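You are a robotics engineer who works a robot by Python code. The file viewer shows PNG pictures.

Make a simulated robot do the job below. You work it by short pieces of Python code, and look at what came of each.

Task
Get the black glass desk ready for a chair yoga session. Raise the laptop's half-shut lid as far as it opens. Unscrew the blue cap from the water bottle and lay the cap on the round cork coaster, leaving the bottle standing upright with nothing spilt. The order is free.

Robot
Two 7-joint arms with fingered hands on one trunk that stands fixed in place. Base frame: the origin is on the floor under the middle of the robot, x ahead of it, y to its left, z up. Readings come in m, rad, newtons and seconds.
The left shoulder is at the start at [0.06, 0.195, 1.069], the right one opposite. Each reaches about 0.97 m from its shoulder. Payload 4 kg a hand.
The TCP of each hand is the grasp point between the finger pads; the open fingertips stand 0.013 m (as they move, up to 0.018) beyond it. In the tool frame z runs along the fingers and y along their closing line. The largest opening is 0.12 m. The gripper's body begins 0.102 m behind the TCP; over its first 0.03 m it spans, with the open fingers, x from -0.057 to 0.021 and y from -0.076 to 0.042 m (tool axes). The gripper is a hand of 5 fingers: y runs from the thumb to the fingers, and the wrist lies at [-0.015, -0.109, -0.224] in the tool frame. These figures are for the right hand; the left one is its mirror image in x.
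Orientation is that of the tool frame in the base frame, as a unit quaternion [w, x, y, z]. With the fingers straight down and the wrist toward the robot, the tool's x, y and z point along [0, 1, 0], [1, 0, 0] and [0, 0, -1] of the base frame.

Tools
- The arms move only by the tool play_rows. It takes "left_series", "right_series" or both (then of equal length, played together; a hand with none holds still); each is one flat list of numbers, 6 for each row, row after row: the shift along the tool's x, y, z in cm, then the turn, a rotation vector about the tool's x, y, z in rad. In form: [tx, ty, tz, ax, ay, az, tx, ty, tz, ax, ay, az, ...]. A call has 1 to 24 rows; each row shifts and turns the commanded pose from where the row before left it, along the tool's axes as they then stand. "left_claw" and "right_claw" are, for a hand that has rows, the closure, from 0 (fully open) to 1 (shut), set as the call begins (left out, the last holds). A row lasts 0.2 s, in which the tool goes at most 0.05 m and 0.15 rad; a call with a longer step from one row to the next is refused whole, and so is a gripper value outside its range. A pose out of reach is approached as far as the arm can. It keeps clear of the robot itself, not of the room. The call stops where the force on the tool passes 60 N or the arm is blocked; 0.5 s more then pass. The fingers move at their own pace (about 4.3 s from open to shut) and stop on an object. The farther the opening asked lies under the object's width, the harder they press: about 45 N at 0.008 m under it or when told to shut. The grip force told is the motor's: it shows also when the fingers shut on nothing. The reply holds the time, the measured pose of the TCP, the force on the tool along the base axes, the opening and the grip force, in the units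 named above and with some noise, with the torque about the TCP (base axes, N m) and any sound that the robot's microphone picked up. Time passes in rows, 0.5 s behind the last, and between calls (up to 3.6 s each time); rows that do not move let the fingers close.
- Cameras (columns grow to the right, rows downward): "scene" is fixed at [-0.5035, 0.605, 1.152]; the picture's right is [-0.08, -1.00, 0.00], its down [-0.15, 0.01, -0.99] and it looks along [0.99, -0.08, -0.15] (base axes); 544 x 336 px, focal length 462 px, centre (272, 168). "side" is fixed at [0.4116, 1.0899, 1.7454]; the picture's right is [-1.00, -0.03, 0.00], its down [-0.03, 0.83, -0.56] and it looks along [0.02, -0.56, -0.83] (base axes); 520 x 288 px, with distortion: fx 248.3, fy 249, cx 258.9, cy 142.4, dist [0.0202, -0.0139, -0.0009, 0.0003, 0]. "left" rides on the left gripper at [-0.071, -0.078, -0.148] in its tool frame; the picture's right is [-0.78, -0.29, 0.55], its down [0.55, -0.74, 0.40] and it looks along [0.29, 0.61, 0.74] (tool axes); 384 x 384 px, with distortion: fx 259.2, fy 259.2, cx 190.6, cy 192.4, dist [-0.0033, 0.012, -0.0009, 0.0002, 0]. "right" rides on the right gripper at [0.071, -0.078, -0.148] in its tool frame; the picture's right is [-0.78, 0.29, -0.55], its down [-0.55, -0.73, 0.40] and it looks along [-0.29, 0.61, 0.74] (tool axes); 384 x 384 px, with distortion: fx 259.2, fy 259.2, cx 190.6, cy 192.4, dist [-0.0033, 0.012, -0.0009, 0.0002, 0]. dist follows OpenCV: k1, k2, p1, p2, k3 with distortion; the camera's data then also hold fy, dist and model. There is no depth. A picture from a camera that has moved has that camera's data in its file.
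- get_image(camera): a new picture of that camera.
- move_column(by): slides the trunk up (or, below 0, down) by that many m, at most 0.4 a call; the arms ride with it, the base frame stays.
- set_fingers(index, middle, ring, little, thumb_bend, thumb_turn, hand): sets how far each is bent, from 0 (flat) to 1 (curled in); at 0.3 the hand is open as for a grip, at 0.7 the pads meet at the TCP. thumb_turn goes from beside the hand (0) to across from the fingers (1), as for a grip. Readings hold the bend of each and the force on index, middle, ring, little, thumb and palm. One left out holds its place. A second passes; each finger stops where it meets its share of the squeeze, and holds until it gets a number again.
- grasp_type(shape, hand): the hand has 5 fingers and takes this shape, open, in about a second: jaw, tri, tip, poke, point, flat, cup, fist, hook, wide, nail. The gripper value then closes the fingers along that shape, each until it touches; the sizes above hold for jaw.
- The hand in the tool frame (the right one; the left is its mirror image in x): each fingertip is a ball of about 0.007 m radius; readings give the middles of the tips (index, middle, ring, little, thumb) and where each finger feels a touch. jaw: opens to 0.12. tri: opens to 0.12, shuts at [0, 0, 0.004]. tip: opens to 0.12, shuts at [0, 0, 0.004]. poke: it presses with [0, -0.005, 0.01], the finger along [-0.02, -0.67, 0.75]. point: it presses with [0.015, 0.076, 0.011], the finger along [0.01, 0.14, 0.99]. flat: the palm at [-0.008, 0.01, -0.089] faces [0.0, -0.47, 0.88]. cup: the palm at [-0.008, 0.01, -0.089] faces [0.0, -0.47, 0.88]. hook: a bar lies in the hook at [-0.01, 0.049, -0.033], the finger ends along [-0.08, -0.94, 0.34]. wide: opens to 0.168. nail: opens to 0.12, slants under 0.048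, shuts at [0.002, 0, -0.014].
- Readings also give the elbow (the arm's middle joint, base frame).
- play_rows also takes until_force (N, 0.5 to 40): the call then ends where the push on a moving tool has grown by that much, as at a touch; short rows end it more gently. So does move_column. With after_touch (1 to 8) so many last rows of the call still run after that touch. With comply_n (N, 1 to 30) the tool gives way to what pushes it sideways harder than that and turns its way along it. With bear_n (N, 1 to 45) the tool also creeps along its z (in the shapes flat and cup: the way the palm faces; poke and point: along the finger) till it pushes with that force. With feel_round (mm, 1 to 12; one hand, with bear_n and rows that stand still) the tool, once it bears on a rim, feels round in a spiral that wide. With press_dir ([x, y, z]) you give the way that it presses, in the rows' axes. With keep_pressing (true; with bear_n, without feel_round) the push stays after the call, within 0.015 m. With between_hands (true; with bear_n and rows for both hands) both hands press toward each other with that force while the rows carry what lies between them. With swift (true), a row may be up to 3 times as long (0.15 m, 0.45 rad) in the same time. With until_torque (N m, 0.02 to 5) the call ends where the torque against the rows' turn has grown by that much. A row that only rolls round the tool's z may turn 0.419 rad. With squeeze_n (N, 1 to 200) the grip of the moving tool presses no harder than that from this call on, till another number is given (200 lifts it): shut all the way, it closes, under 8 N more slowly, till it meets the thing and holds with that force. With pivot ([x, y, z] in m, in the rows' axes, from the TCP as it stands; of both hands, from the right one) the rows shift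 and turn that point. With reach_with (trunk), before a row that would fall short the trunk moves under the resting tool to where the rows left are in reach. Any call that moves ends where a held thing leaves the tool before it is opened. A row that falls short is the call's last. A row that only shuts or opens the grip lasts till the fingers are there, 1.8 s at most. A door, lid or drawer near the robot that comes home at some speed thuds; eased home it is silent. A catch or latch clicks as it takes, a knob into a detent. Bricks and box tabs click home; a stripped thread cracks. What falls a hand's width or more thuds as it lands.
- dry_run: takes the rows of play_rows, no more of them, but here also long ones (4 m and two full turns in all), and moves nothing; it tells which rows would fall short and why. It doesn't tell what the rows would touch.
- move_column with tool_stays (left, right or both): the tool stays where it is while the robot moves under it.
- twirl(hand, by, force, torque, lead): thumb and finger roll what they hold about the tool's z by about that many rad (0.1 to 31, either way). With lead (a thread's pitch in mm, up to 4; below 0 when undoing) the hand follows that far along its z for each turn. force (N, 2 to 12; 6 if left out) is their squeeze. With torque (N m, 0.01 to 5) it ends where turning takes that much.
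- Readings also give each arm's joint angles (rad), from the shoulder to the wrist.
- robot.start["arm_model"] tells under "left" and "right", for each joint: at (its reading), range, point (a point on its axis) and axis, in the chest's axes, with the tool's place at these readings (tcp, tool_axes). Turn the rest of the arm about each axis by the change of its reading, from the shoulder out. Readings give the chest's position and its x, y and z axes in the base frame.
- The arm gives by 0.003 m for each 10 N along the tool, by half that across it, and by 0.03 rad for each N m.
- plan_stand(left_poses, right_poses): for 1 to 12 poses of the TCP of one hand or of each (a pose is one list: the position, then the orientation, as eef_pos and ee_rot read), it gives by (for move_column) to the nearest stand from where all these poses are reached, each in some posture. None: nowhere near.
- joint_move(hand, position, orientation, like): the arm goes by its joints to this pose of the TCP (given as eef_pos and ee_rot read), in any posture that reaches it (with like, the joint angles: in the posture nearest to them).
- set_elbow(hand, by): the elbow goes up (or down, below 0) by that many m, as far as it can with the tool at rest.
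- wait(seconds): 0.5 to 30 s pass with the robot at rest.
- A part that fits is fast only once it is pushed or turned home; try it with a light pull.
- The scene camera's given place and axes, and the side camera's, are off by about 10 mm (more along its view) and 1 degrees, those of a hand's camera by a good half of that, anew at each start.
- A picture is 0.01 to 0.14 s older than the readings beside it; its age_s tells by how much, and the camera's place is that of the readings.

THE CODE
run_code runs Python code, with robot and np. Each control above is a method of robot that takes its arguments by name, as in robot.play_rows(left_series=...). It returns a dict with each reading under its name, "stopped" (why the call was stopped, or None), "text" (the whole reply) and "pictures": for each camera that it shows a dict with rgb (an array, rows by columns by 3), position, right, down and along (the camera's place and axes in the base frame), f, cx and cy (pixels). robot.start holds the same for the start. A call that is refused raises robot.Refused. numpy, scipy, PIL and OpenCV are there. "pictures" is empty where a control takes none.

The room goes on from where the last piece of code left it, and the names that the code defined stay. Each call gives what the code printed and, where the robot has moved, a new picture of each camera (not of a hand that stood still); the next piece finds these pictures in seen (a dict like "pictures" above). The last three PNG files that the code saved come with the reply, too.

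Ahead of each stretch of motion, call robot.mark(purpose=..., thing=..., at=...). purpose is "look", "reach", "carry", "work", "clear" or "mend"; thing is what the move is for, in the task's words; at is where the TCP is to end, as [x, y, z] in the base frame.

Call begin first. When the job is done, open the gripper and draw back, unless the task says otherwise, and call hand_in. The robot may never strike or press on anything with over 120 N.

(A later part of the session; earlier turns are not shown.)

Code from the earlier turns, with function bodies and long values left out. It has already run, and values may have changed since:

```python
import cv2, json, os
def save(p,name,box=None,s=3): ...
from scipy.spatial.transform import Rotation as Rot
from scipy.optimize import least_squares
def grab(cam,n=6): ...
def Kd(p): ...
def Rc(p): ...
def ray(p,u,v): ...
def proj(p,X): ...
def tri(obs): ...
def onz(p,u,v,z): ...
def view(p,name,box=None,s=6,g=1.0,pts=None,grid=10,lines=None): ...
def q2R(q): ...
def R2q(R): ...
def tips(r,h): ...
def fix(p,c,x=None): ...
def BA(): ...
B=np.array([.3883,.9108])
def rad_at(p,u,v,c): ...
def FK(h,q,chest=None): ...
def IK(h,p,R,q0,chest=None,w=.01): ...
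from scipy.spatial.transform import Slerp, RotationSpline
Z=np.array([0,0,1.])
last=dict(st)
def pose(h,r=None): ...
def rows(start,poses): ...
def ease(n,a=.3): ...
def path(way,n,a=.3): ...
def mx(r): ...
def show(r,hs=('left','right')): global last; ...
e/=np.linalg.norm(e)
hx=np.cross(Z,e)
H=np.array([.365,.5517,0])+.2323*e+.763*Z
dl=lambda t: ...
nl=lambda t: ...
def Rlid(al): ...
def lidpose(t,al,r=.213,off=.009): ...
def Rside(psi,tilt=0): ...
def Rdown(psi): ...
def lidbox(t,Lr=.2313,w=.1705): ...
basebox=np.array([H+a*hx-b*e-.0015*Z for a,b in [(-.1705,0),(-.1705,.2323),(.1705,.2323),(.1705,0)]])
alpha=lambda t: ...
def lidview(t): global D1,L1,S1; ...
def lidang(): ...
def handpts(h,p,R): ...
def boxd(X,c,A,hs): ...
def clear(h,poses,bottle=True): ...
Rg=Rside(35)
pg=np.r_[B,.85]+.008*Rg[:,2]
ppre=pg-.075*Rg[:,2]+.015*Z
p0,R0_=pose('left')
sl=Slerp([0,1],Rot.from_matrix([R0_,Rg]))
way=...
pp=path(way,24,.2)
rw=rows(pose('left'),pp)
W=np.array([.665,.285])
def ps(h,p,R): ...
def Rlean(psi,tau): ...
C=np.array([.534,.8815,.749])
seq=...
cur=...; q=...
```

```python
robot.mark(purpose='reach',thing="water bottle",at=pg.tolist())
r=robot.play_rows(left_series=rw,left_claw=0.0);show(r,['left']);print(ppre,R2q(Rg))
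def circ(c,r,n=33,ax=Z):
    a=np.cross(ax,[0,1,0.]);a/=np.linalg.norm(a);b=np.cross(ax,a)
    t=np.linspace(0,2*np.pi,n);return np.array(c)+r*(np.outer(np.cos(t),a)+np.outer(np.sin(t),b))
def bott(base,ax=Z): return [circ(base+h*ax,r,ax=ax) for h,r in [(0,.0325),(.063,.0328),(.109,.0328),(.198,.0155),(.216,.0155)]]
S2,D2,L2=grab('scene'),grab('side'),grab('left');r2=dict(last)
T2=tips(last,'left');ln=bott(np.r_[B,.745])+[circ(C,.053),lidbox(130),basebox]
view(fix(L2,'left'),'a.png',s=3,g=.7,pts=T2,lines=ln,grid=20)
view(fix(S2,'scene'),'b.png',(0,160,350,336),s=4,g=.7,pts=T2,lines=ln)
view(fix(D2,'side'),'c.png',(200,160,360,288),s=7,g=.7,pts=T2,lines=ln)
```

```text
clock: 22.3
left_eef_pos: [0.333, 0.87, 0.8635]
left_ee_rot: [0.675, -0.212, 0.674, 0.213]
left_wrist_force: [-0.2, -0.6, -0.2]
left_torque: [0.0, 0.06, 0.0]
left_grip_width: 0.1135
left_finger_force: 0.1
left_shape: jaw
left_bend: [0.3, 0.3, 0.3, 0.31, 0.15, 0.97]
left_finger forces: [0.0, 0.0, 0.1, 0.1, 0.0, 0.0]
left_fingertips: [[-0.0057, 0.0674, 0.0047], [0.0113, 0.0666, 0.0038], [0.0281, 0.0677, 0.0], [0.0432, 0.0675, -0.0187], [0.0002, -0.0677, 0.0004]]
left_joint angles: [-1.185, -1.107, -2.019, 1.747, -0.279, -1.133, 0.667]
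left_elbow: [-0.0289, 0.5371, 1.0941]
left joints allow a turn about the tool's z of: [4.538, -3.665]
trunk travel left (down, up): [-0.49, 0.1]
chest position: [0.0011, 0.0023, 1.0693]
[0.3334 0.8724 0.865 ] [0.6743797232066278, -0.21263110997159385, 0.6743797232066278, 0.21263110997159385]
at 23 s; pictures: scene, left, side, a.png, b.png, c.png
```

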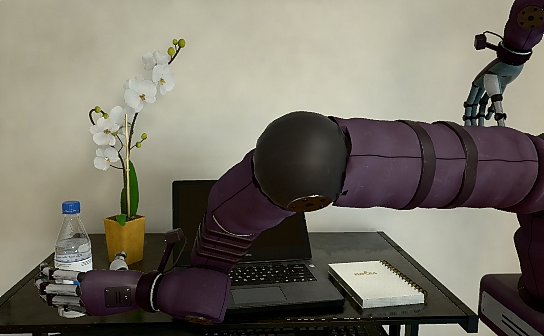

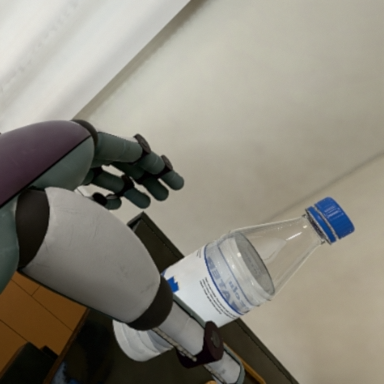

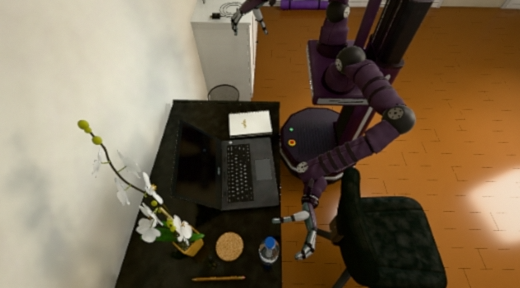

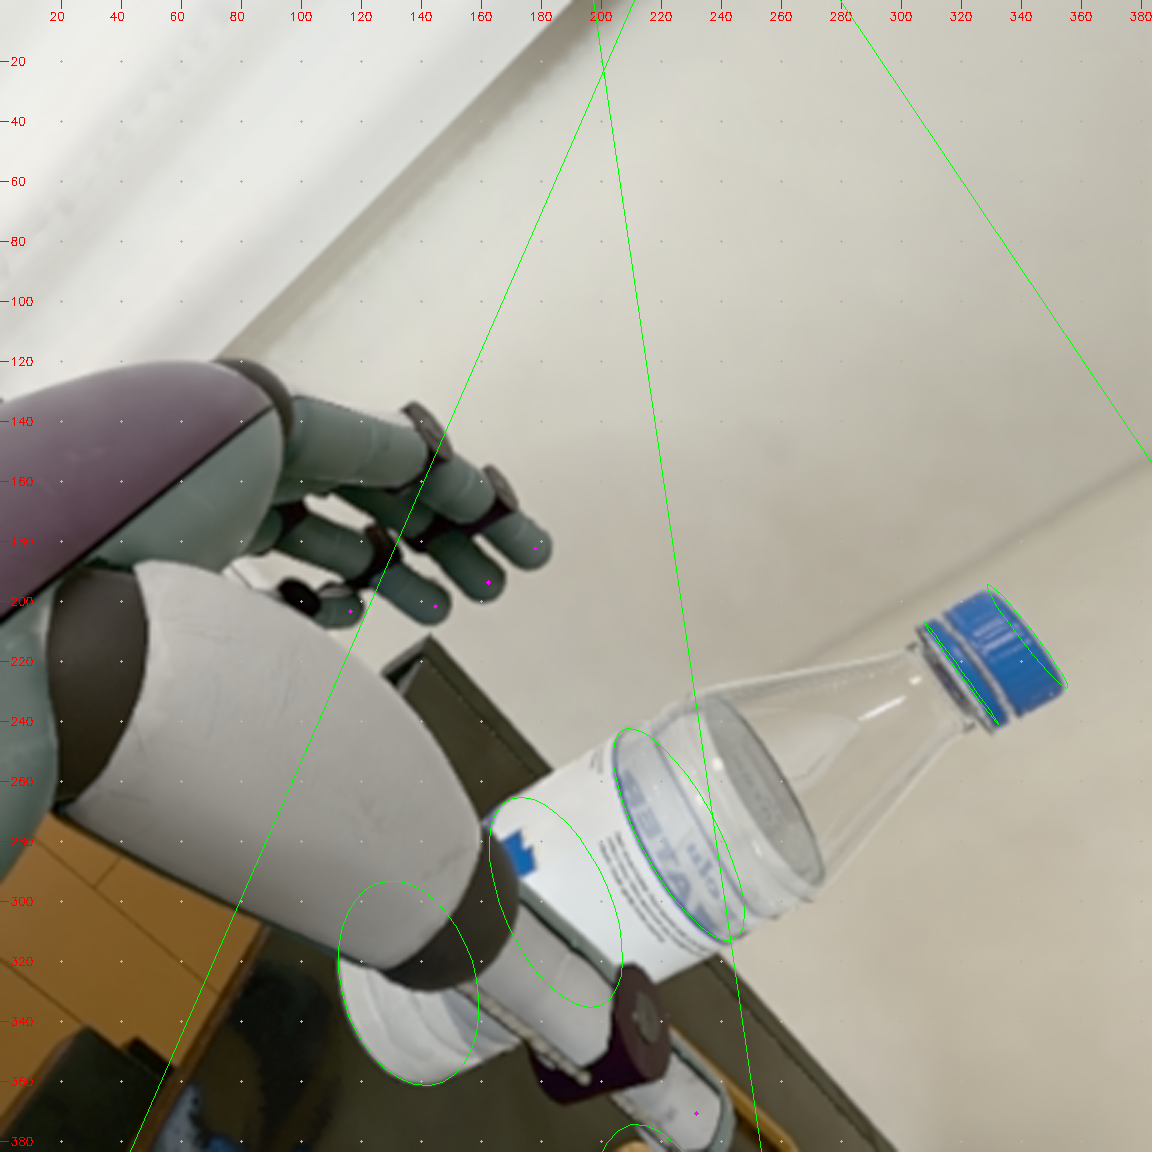

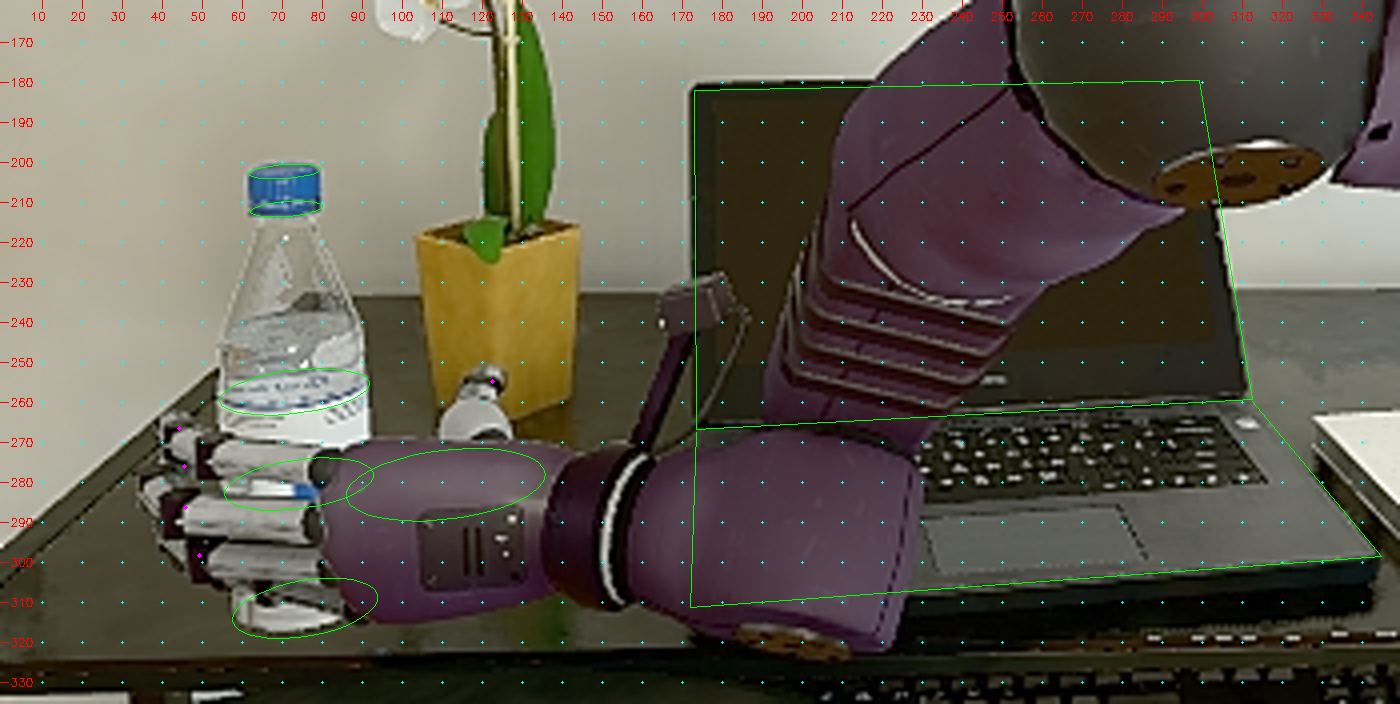

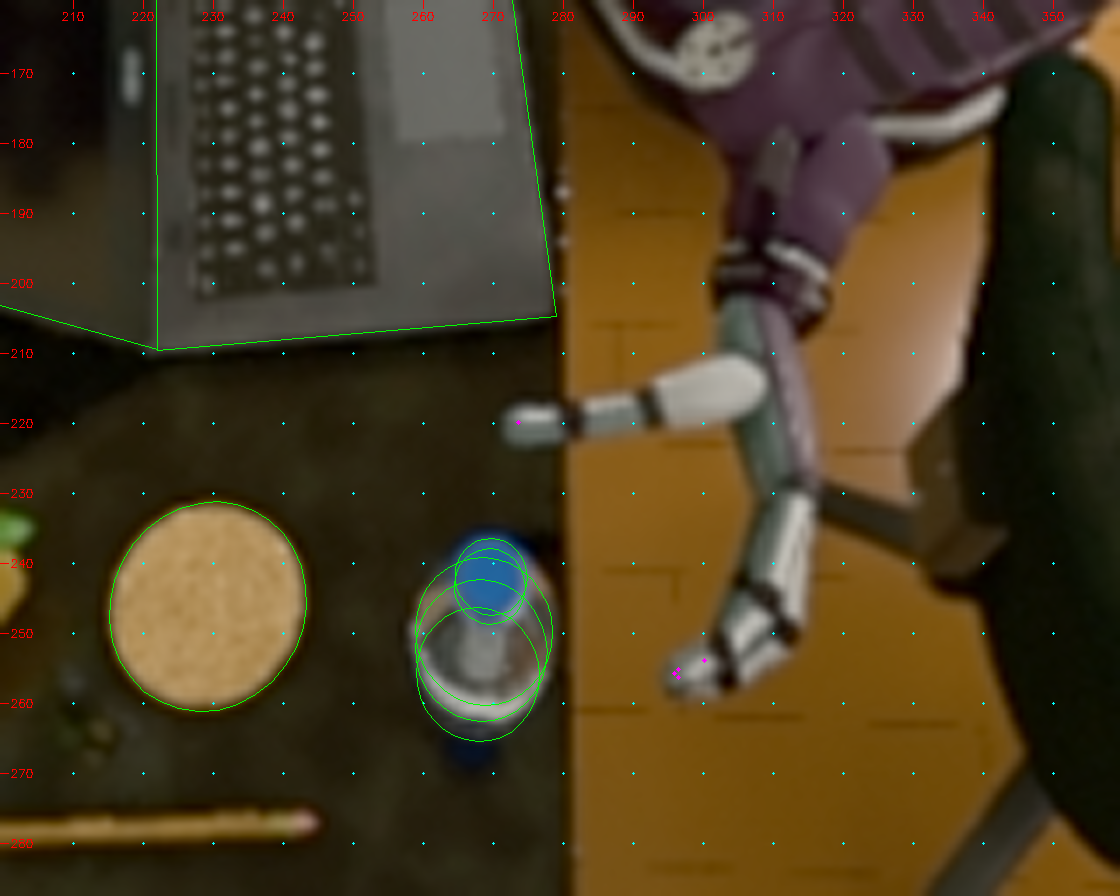

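```python
rw=rows(pose('left'),path([pose('left'),(pg,Rg)],7));print(mx(rw))
robot.mark(purpose='reach',thing="water bottle",at=pg.tolist())
r=robot.play_rows(left_series=rw,left_claw=0.25);show(r,['left'])
assert r['stopped'] is None and max(r['left_finger forces'])<1
r=robot.play_rows(left_series=[0.]*6*3,left_claw=1.0,squeeze_n=30);show(r,['left'])
S3,D3,L3=grab('scene'),grab('side'),grab('left');r3=dict(last)
T2=tips(last,'left');ln=bott(np.r_[B,.745])
view(fix(L3,'left'),'a.png',s=3,g=.7,pts=T2,lines=ln,grid=20)
view(fix(S3,'scene'),'b.png',(0,180,200,336),s=5,g=.7,pts=T2,lines=ln)
view(fix(D3,'side'),'c.png',(220,190,330,288),s=8,g=.7,pts=T2,lines=ln)
```

```text
(np.float64(1.42), np.float64(0.0), 7)
clock: 25.0
left_eef_pos: [0.3949, 0.916, 0.8491]
left_ee_rot: [0.674, -0.213, 0.674, 0.213]
left_wrist_force: [1.0, -0.4, 0.0]
left_torque: [-0.02, 0.01, 0.01]
left_grip_width: 0.0884
left_finger_force: 0.0
left_shape: jaw
left_bend: [0.4, 0.4, 0.4, 0.4, 0.41, 0.99]
left_finger forces: [0.0, 0.0, 0.0, 0.0, 0.1, 0.0]
left_fingertips: [[-0.0054, 0.0518, 0.005], [0.0109, 0.053, 0.0044], [0.0268, 0.053, 0.0002], [0.0428, 0.055, -0.015], [-0.0003, -0.0537, 0.0036]]
left_joint angles: [-1.377, -1.199, -2.028, 1.447, -0.26, -1.016, 0.62]
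left_elbow: [0.0315, 0.5494, 1.059]
left joints allow a turn about the tool's z of: [1.745, -1.047]
trunk travel left (down, up): [-0.49, 0.1]
chest position: [0.001, 0.0008, 1.0689]
clock: 27.4
left_eef_pos: [0.3949, 0.9163, 0.8496]
left_ee_rot: [0.674, -0.211, 0.675, 0.214]
left_wrist_force: [0.0, 0.6, 0.3]
left_mean force: [-0.1, 0.46, 0.13]
left_torque: [0.14, 0.09, -0.04]
left_grip_width: 0.0442
left_finger_force: 29.7
left_shape: jaw
left_bend: [0.56, 0.56, 0.55, 0.56, 0.55, 1.0]
left_finger forces: [15.3, 9.2, 3.9, 2.3, 29.9, 0.1]
left_fingertips: [[-0.0063, 0.0276, 0.0038], [0.0106, 0.028, 0.0036], [0.0264, 0.0293, 0.0004], [0.043, 0.0312, -0.0151], [-0.0003, -0.0343, 0.0041]]
left_touch: [[-0.0054, 0.0246, 0.0033], [0.0108, 0.0245, 0.0033], [0.0265, 0.0261, -0.0017], [0.0423, 0.0264, -0.0148], [-0.0001, -0.0291, 0.0023]]
left_joint angles: [-1.377, -1.201, -2.026, 1.445, -0.265, -1.016, 0.618]
left_elbow: [0.0315, 0.5494, 1.059]
left joints allow a turn about the tool's z of: [1.745, -1.047]
trunk travel left (down, up): [-0.49, 0.1]
chest position: [0.001, 0.0008, 1.069]
at 27 s; pictures: scene, left, side, a.png, b.png, c.png
```

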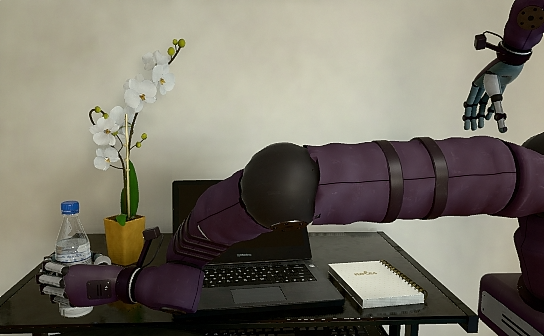

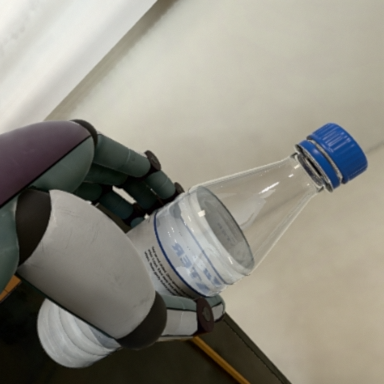

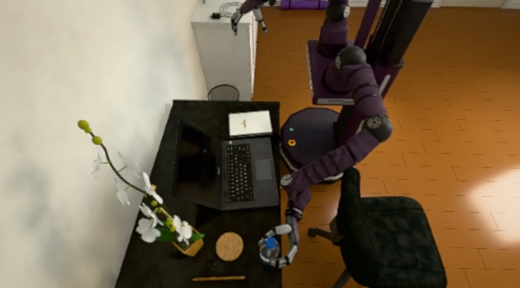

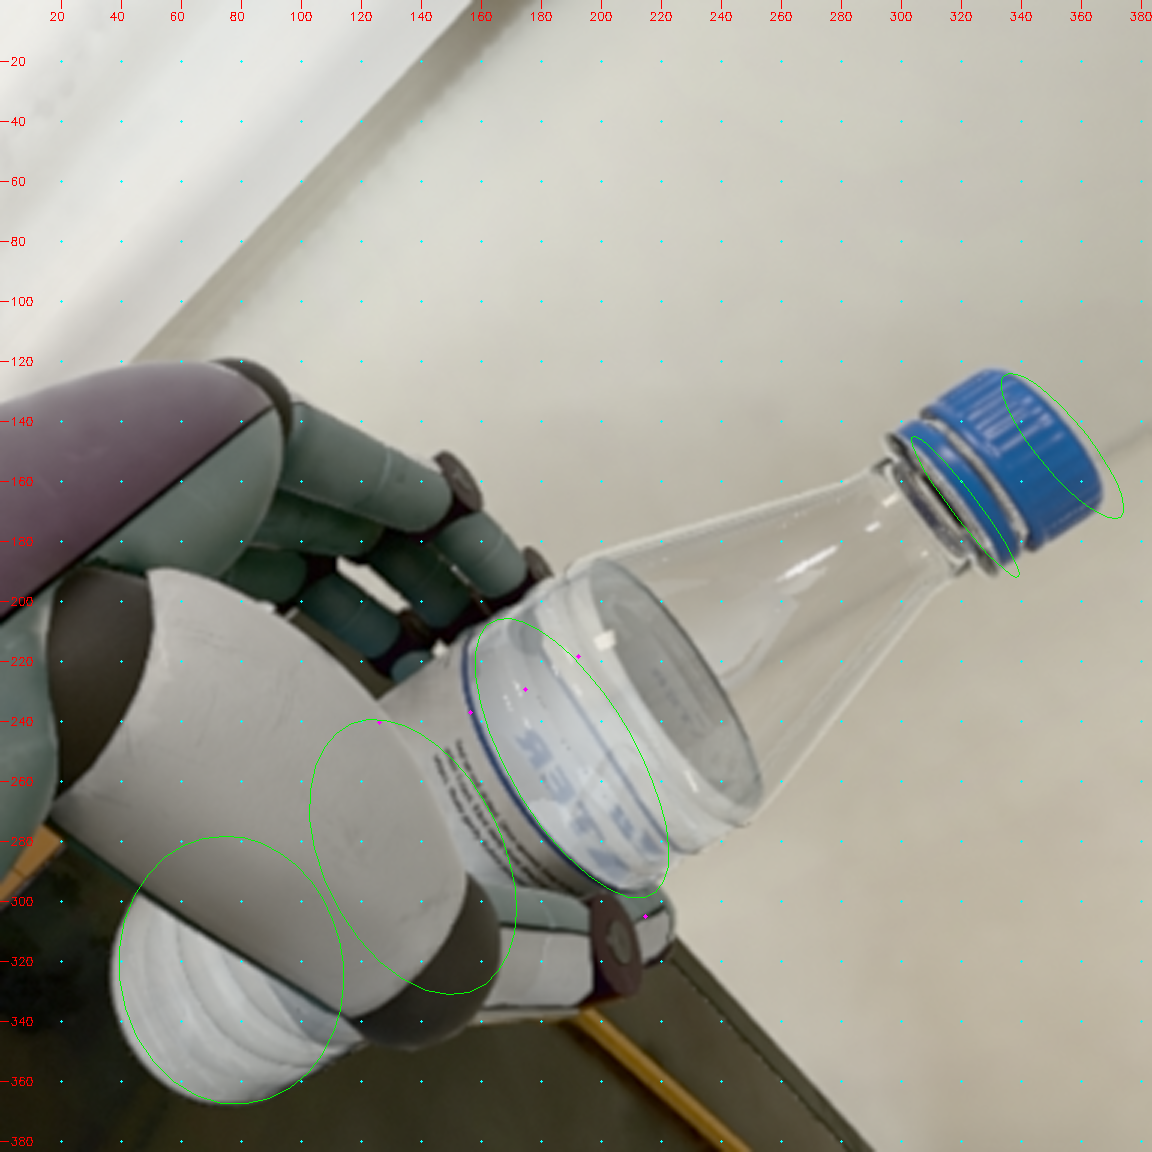

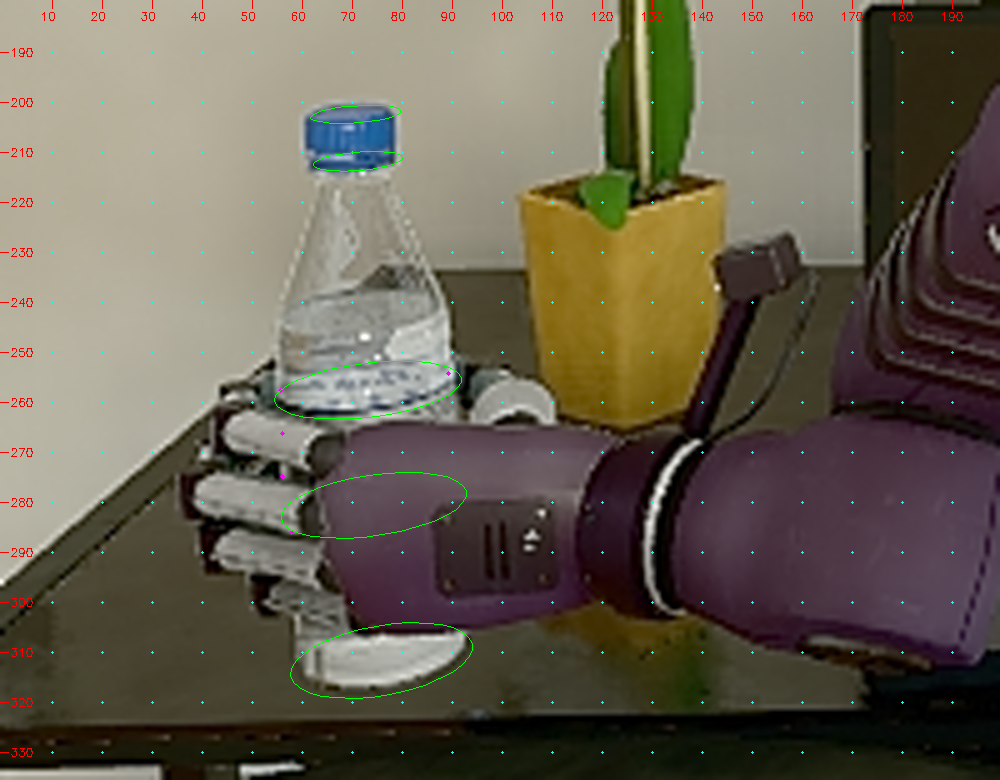

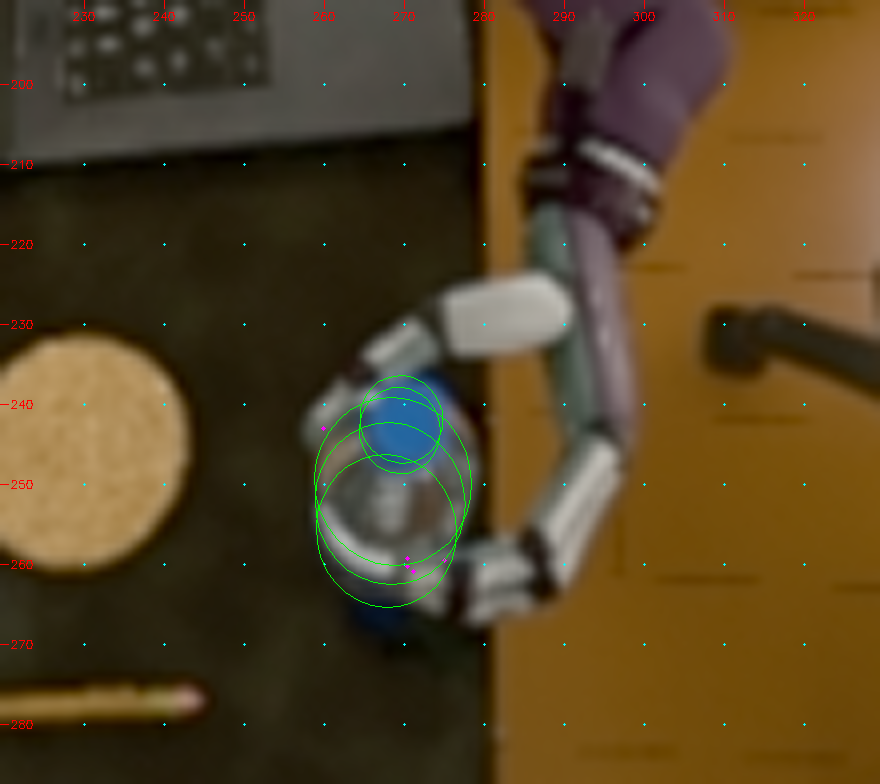

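```python
pgrasp=pose('left')
robot.mark(purpose='reach',thing="blue cap",at=[.6,.28,1.0])
r=robot.grasp_type(shape='tip',hand='right');show(r,['right'])
up=(pg+[.005,-.015,.055],Rg)
rw=rows(pose('left'),path([pose('left'),(pg+.02*Z,Rg),up],6));print(mx(rw))
robot.mark(purpose='carry',thing="water bottle",at=[.6,.28,.895])
r=robot.play_rows(left_series=rw,squeeze_n=20);show(r,['left'])
S4,D4,L4=grab('scene'),grab('side'),grab('left');r4=dict(last)
p,R=pose('left');bb=p+R@pgrasp[1].T@(np.r_[B,.745]-pgrasp[0])
T2=tips(last,'left');ln=bott(bb)
view(fix(L4,'left'),'a.png',s=3,g=.7,pts=T2,lines=ln,grid=20)
view(fix(S4,'scene'),'b.png',(0,150,200,336),s=5,g=.7,pts=T2,lines=ln)
view(fix(grab('right'),'right'),'c.png',s=2,g=.7,pts=tips(last,'right'),grid=20)
```

```text
clock: 28.3
right_eef_pos: [0.4843, 0.0621, 1.1075]
right_ee_rot: [0.0, 0.707, 0.707, -0.001]
right_wrist_force: [0.5, 0.1, -0.2]
right_torque: [0.03, 0.0, -0.01]
right_grip_width: 0.1203
right_finger_force: 0.1
right_shape: tip
right_bend: [0.3, 0.9, 0.93, 0.92, 0.3, 0.97]
right_finger forces: [0.0, 0.0, 0.0, 0.0, 0.0, 0.0]
right_fingertips: [[0.0009, 0.0671, 0.0041], [-0.0095, -0.0068, -0.0498], [-0.0229, -0.011, -0.0622], [-0.0382, -0.0111, -0.0673], [0.0001, -0.0671, 0.0003]]
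right_joint angles: [-0.792, 0.269, -0.129, 1.763, 2.353, -0.911, -2.149]
right_elbow: [0.1569, -0.2243, 1.4071]
trunk travel left (down, up): [-0.49, 0.1]
chest position: [0.0009, 0.0007, 1.069]
(np.float64(1.25), np.float64(0.003), 6)
clock: 30.2
left_eef_pos: [0.3993, 0.9001, 0.9057]
left_ee_rot: [0.675, -0.214, 0.674, 0.211]
left_wrist_force: [-0.7, 0.5, -3.9]
left_torque: [0.04, -0.03, 0.02]
left_grip_width: 0.0449
left_finger_force: 20.0
left_shape: jaw
left_bend: [0.56, 0.56, 0.55, 0.56, 0.54, 1.0]
left_finger forces: [11.0, 6.8, 3.2, 2.0, 23.4, 0.0]
left_fingertips: [[-0.0049, 0.0282, 0.005], [0.0112, 0.0287, 0.0044], [0.0279, 0.0313, 0.0004], [0.0424, 0.0312, -0.0157], [0.0004, -0.0351, 0.0041]]
left_touch: [[-0.0054, 0.0239, 0.003], [0.0109, 0.0242, 0.0031], [0.0274, 0.0262, -0.0011], [0.044, 0.0259, -0.0143], [0.0018, -0.0309, 0.0024]]
left_joint angles: [-1.33, -1.07, -1.977, 1.578, -0.134, -1.042, 0.574]
left_elbow: [0.0171, 0.5456, 1.1064]
left joints allow a turn about the tool's z of: [5.411, -1.047]
trunk travel left (down, up): [-0.49, 0.1]
chest position: [-0.0001, 0.0018, 1.0691]
at 30 s; pictures: scene, left, side, a.png, b.png, c.png
```

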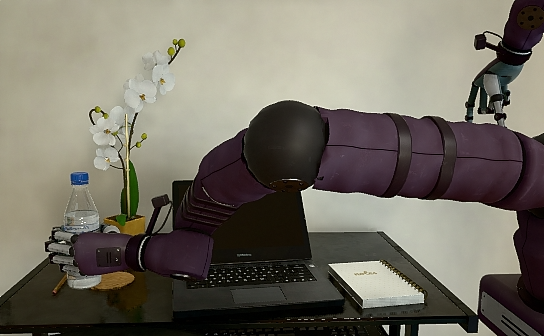

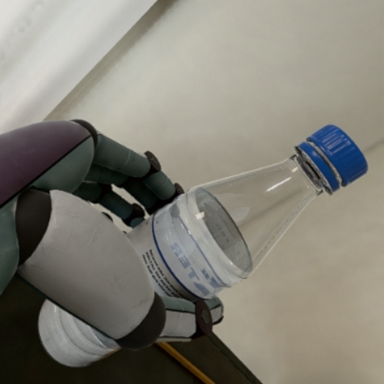

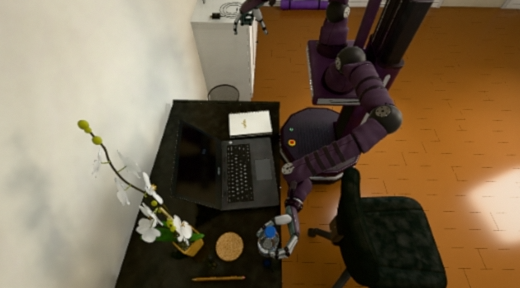

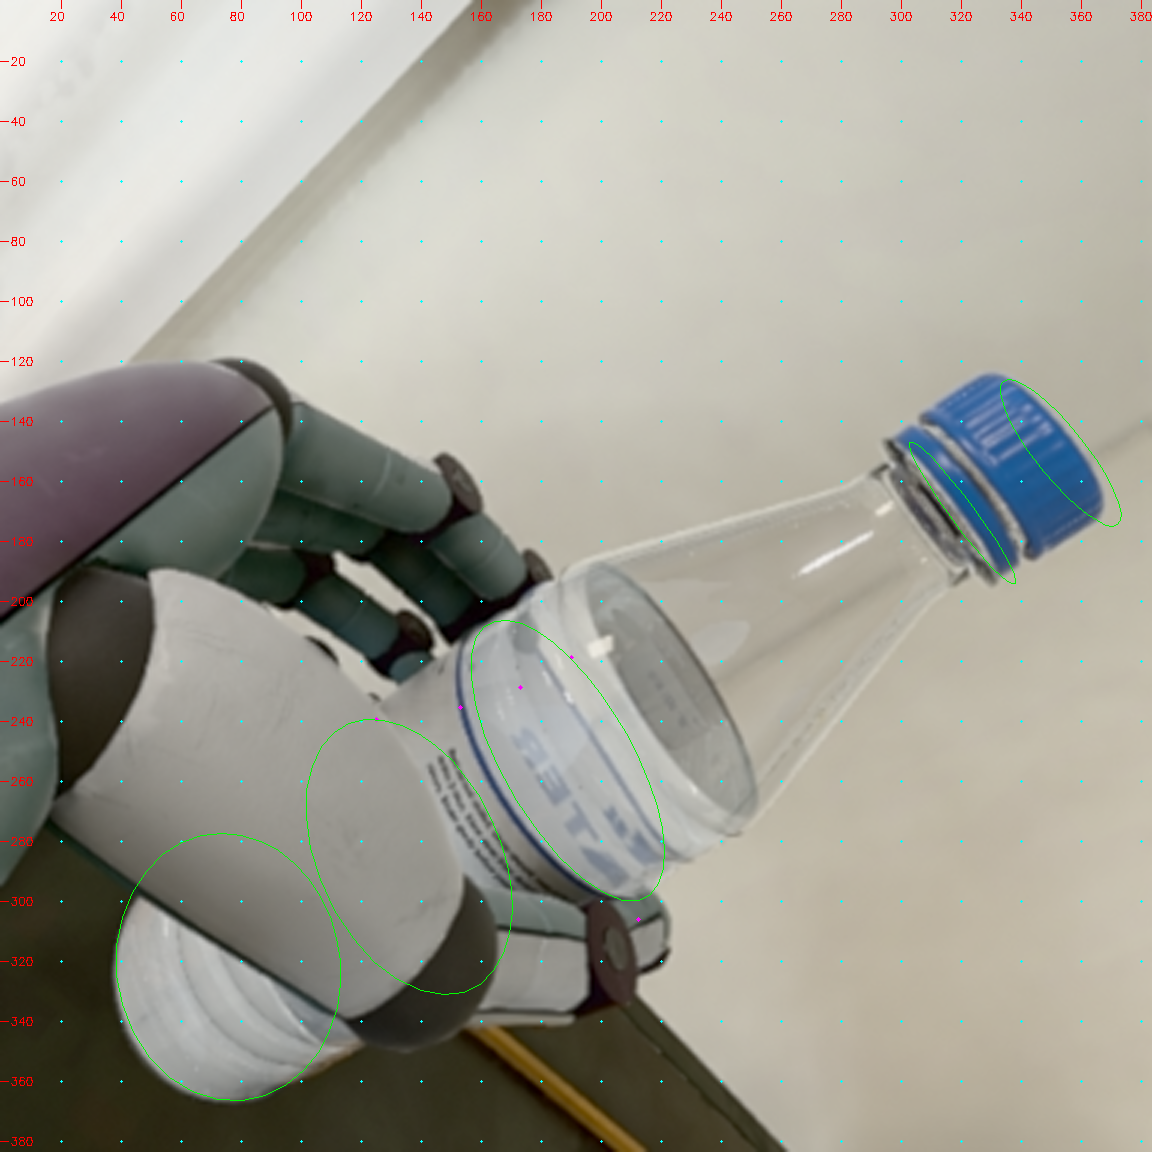

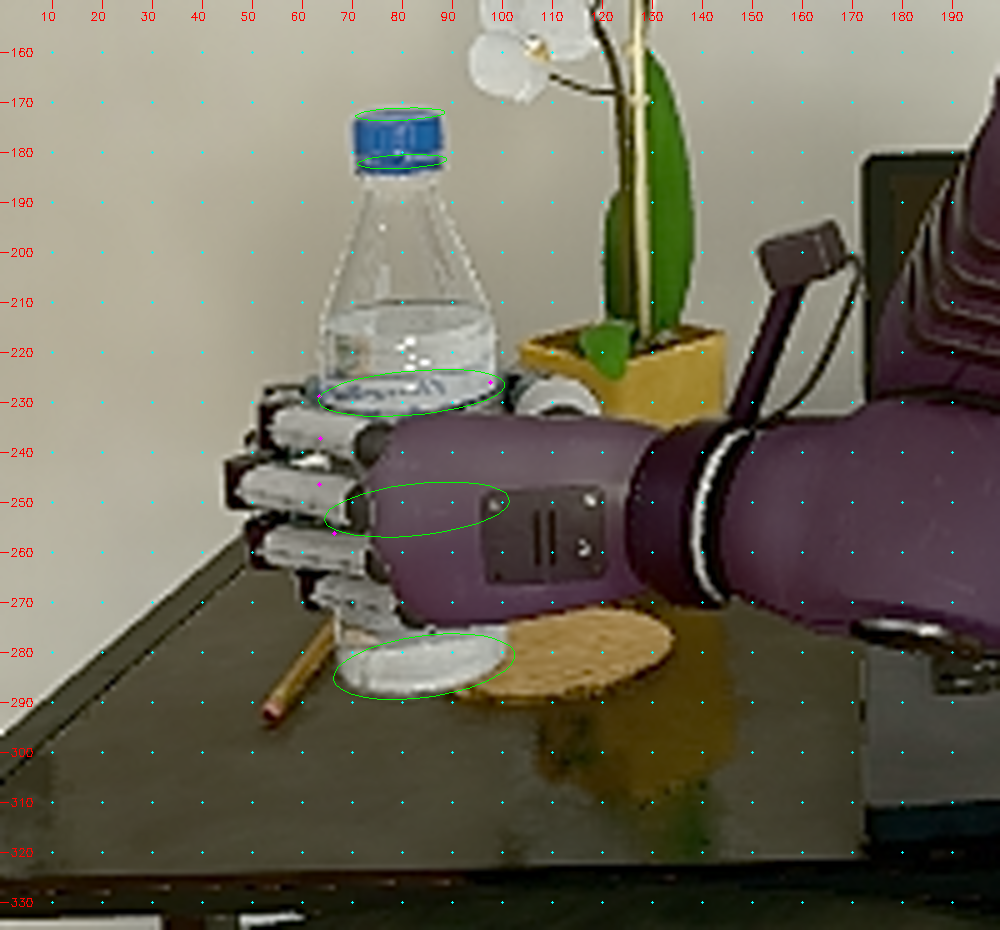

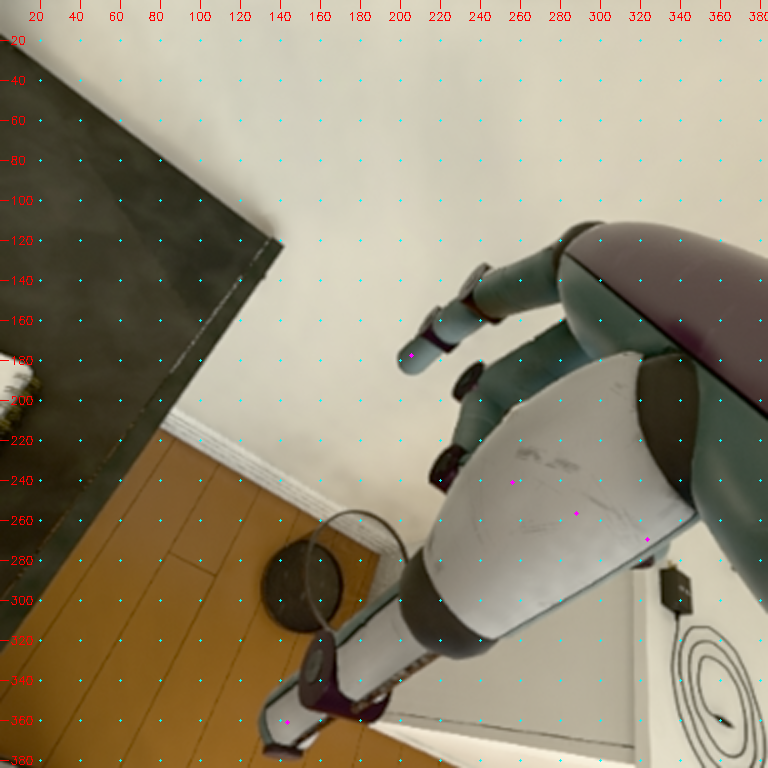

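```python
W=np.array([.60,.27]);Rw=Rside(-30);pw=np.r_[W,.895]+.008*Rw[:,2]
lp=path([pose('left'),(np.array([.46,.65,.905]),Rside(10)),(np.array([.53,.4,.9]),Rside(-19)),(pw,Rw)],24,.3)
Rc0=Rdown(20)
rp=[pose('right')]*8+path([pose('right'),(np.r_[W,1.05],Rc0)],16,.3)
lw=rows(pose('left'),lp);rw=rows(pose('right'),rp);print(mx(lw),mx(rw),clear('left',lp,False))
d=robot.dry_run(left_series=lw,right_series=rw);print(d['text'])
assert d['text'].startswith('every row is in reach')
robot.mark(purpose='carry',thing="water bottle",at=pw.tolist())
r=robot.play_rows(left_series=lw,right_series=rw,right_claw=.58);show(r)
S5,D5,L5,R5=grab('scene'),grab('side'),grab('left'),grab('right');r5=dict(last)
bt=pgrasp[1].T@(np.r_[B,.745]-pgrasp[0])
p,R=pose('left');bb=p+R@bt;print(bb)
T2=np.vstack([tips(last,'left'),tips(last,'right')[[0,4]]]);ln=bott(bb)
view(fix(L5,'left'),'a.png',s=3,g=.7,pts=T2,lines=ln,grid=20)
view(fix(R5,'right'),'b.png',s=3,g=.7,pts=T2,lines=ln,grid=20)
view(fix(D5,'side'),'c.png',(180,30,290,140),s=8,g=.7,pts=T2,lines=ln)
```

```text
(np.float64(3.61), np.float64(0.07), 24) (np.float64(1.95), np.float64(0.028), 24) {'lid': 0.058, 'base': 0.077, 'desk': 0.075, 'nb': 0.051, 'chair': 0.083, 'pot': 0.164, 'flower': 0.176}
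every row is in reach
left fingertips at the last pose, as now bent (base frame): [[0.626, 0.288, 0.9], [0.626, 0.289, 0.884], [0.623, 0.293, 0.867], [0.61, 0.3, 0.852], [0.594, 0.234, 0.895]]
right fingertips at the last pose, as now bent (base frame): [[0.663, 0.291, 1.046], [0.596, 0.258, 1.107], [0.598, 0.243, 1.116], [0.602, 0.229, 1.124], [0.537, 0.246, 1.05]]
clock: 36.3
left_eef_pos: [0.6075, 0.2666, 0.8962]
left_ee_rot: [0.685, 0.182, 0.681, -0.184]
left_wrist_force: [0.4, -0.1, -4.2]
left_torque: [-0.02, -0.06, -0.01]
left_grip_width: 0.045
left_finger_force: 20.0
left_shape: jaw
left_bend: [0.56, 0.56, 0.55, 0.56, 0.54, 1.0]
left_finger forces: [11.0, 7.2, 3.1, 1.9, 23.5, 0.1]
left_fingertips: [[-0.0049, 0.0282, 0.005], [0.0112, 0.0287, 0.0044], [0.0279, 0.0313, 0.0004], [0.0424, 0.0312, -0.0157], [0.0004, -0.0351, 0.0041]]
left_touch: [[-0.0051, 0.0236, 0.0036], [0.0112, 0.0234, 0.0027], [0.0285, 0.0257, -0.002], [0.0434, 0.0261, -0.0139], [-0.0007, -0.0316, 0.0018]]
left_joint angles: [-1.775, -1.216, -2.066, 2.381, -0.438, -1.187, 0.328]
left_elbow: [0.1622, 0.533, 1.0581]
right_eef_pos: [0.5995, 0.2684, 1.0511]
right_ee_rot: [-0.001, 0.575, 0.818, -0.003]
right_wrist_force: [-0.1, 1.2, -0.3]
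right_torque: [0.03, -0.01, -0.01]
right_grip_width: 0.0501
right_finger_force: 0.1
right_shape: tip
right_bend: [0.53, 0.93, 0.95, 0.96, 0.54, 1.0]
right_finger forces: [0.1, 0.0, 0.0, 0.1, 0.1, 0.1]
right_fingertips: [[0.0, 0.032, 0.0054], [-0.0091, -0.0074, -0.0571], [-0.0235, -0.0105, -0.0661], [-0.0369, -0.011, -0.0724], [0.0002, -0.0333, 0.0032]]
right_joint angles: [-0.66, 0.932, 0.124, 1.009, 2.423, -0.908, -2.512]
right_elbow: [0.2978, -0.0805, 1.3039]
left joints allow a turn about the tool's z of: [5.236, -1.571]
right joints allow a turn about the tool's z of: [0.873, -0.349]
trunk travel left (down, up): [-0.49, 0.1]
chest position: [0.0027, 0.0026, 1.0692]
[0.6    0.2694 0.7916]
at 36 s; pictures: scene, right, left, side, a.png, b.png, c.png
```

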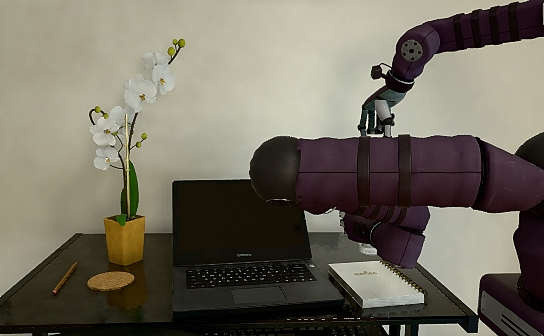

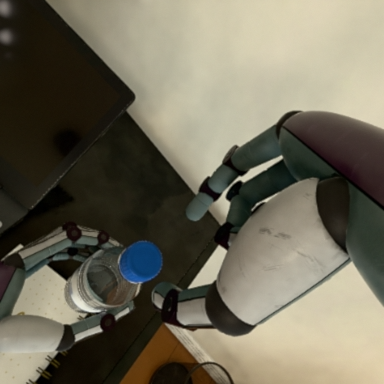

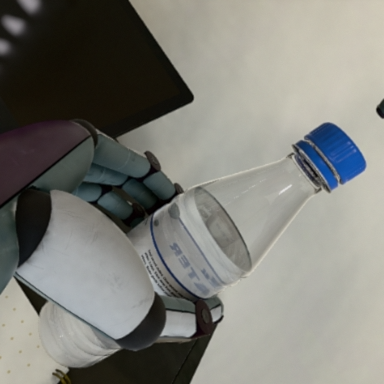

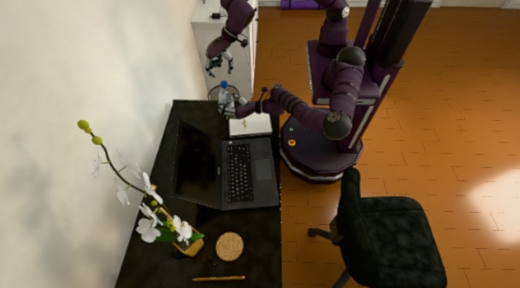

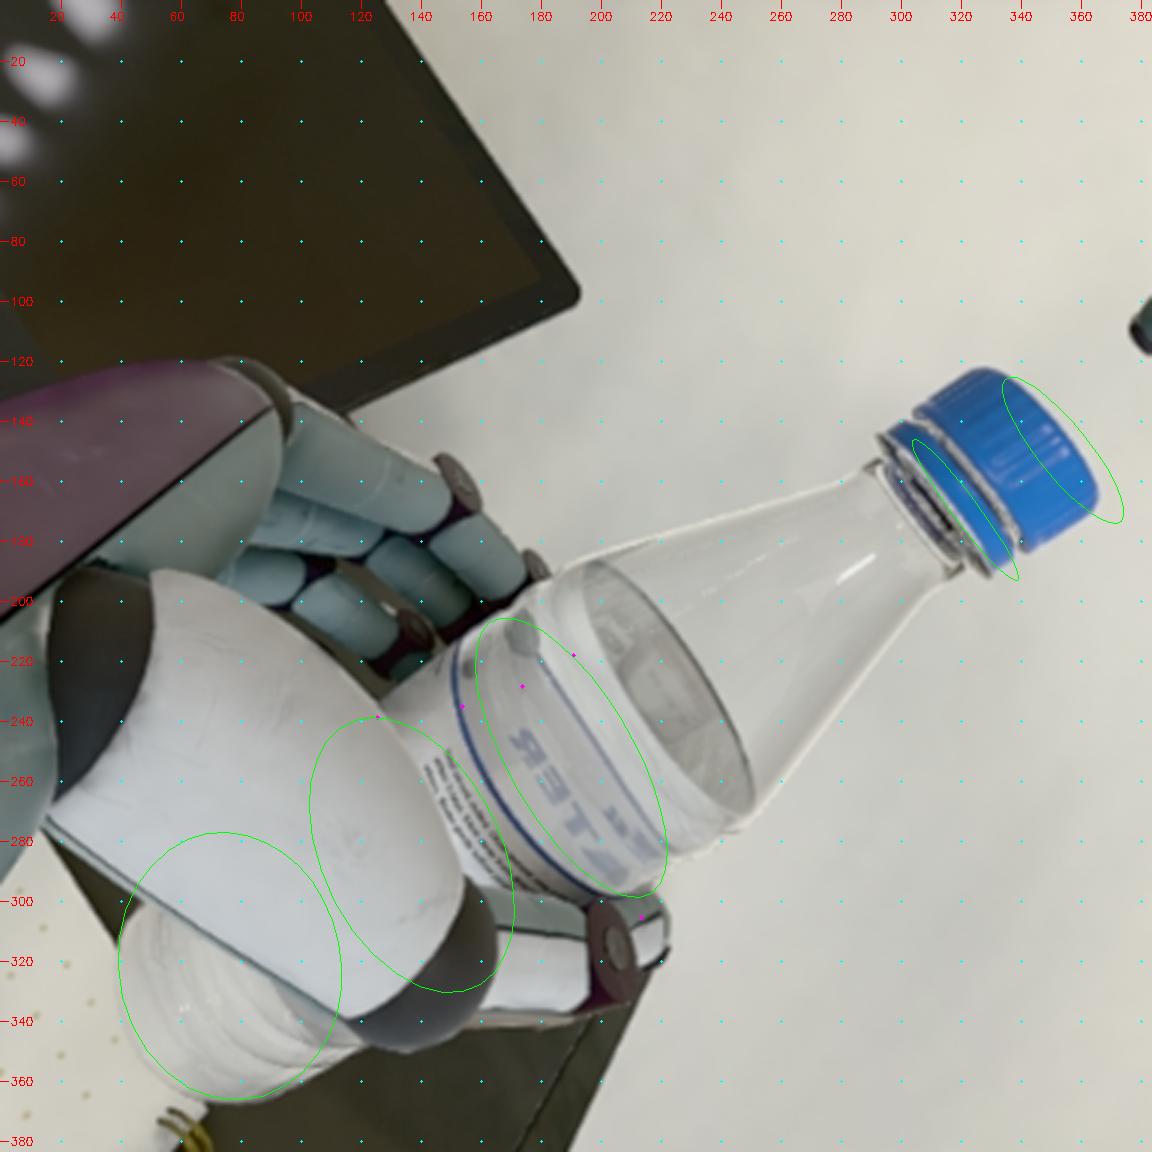

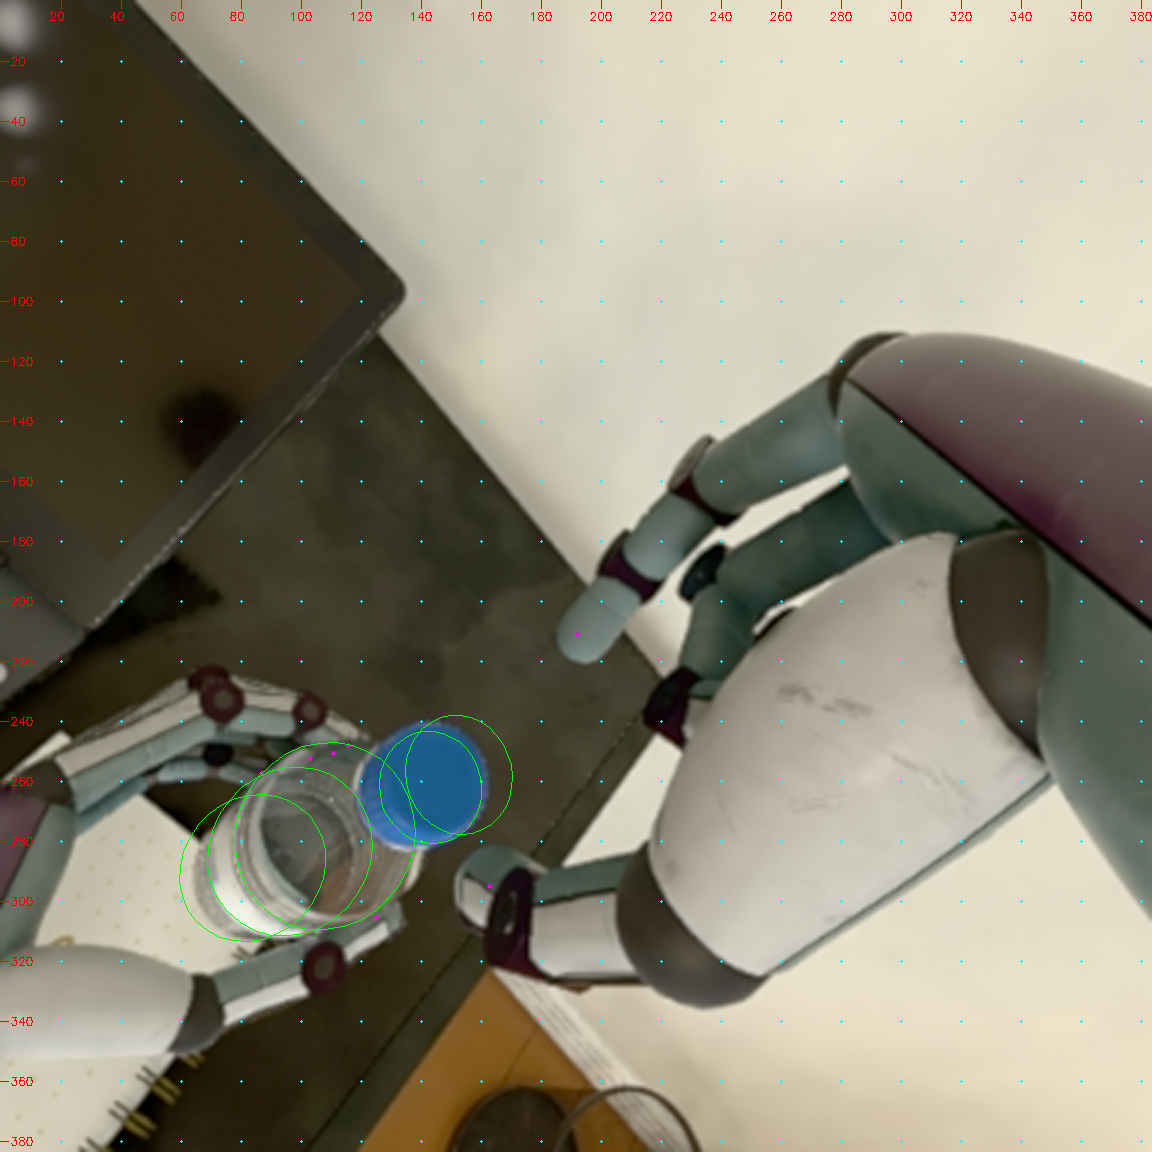

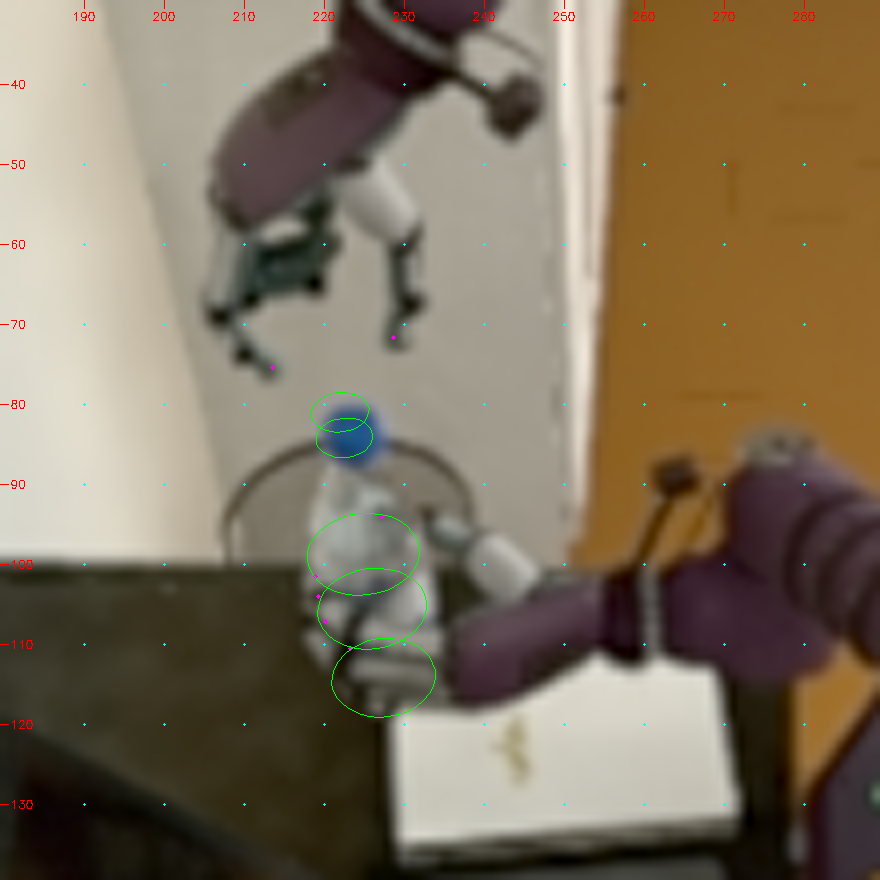

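```python
def bluemask(p,box=None,s=4):
    im=cv2.resize(np.asarray(p['rgb'],np.float32),None,fx=s,fy=s,interpolation=cv2.INTER_CUBIC)
    m=((im[...,2]-im[...,0])>45).astype(np.uint8)
    if box:
        k=np.zeros_like(m);k[box[1]*s:box[3]*s,box[0]*s:box[2]*s]=1;m*=k
    n,lab,stt,_=cv2.connectedComponentsWithStats(m)
    o=np.argsort(-stt[1:,4])+1
    return [ (np.argwhere(lab==i)[:,::-1]+.5)/s-.5 for i in o if stt[i,4]>20*s*s]
ang=np.linspace(0,2*np.pi,36,endpoint=False);DIR=np.c_[np.cos(ang),np.sin(ang)]
def capmodel(top,R,h,ax=Z,ch=.001): return np.vstack([circ(top,R-ch,49,ax),circ(top-ch*ax,R,49,ax),circ(top-h*ax,R,49,ax)])
ml=bluemask(L5,(280,110,384,200));mr=bluemask(R5,(105,230,175,290));print([len(m) for m in ml],[len(m) for m in mr])
Lf,Rf=fix(L5,'left'),fix(R5,'right')
def f(x):
    ax=np.r_[x[6:8],1];ax/=np.linalg.norm(ax)
    return np.r_[(proj(Lf,capmodel(x[:3],x[3],x[4],ax))@DIR.T).max(0)-(ml[0]@DIR.T).max(0),
      (proj(Lf,capmodel(x[:3],x[3],x[5],ax))@DIR.T).max(0)-(np.vstack(ml)@DIR.T).max(0),
      (proj(Rf,capmodel(x[:3],x[3],x[5],ax))@DIR.T).max(0)-(np.vstack(mr)@DIR.T).max(0), x[6:8]/.05]
s=least_squares(f,[.595,.27,1.005,.0155,.013,.018,0,0],x_scale=.001);print(s.x,np.std(s.fun))
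captop=s.x[:3];print('axis from base',(captop-bb)/np.linalg.norm(captop-bb))
ln=[circ(captop,s.x[3]),circ(captop-s.x[4]*Z,s.x[3]),circ(captop-s.x[5]*Z,s.x[3])]
view(Lf,'a.png',(270,100,384,210),s=7,lines=ln);view(Rf,'b.png',(100,190,220,320),s=6,lines=ln,pts=T2)
ax=(captop-bb)/np.linalg.norm(captop-bb)
view(Lf,'c.png',s=2.5,lines=bott(captop-.215*ax,ax),grid=0)
```

```text
[28585, 8547] [21748]
[ 0.5946  0.2728  1.005   0.0149  0.0113  0.0173 -0.0318  0.0151] 0.49594494030004
axis from base [-0.0254  0.0159  0.9996]
at 36 s; pictures: a.png, b.png, c.png
```

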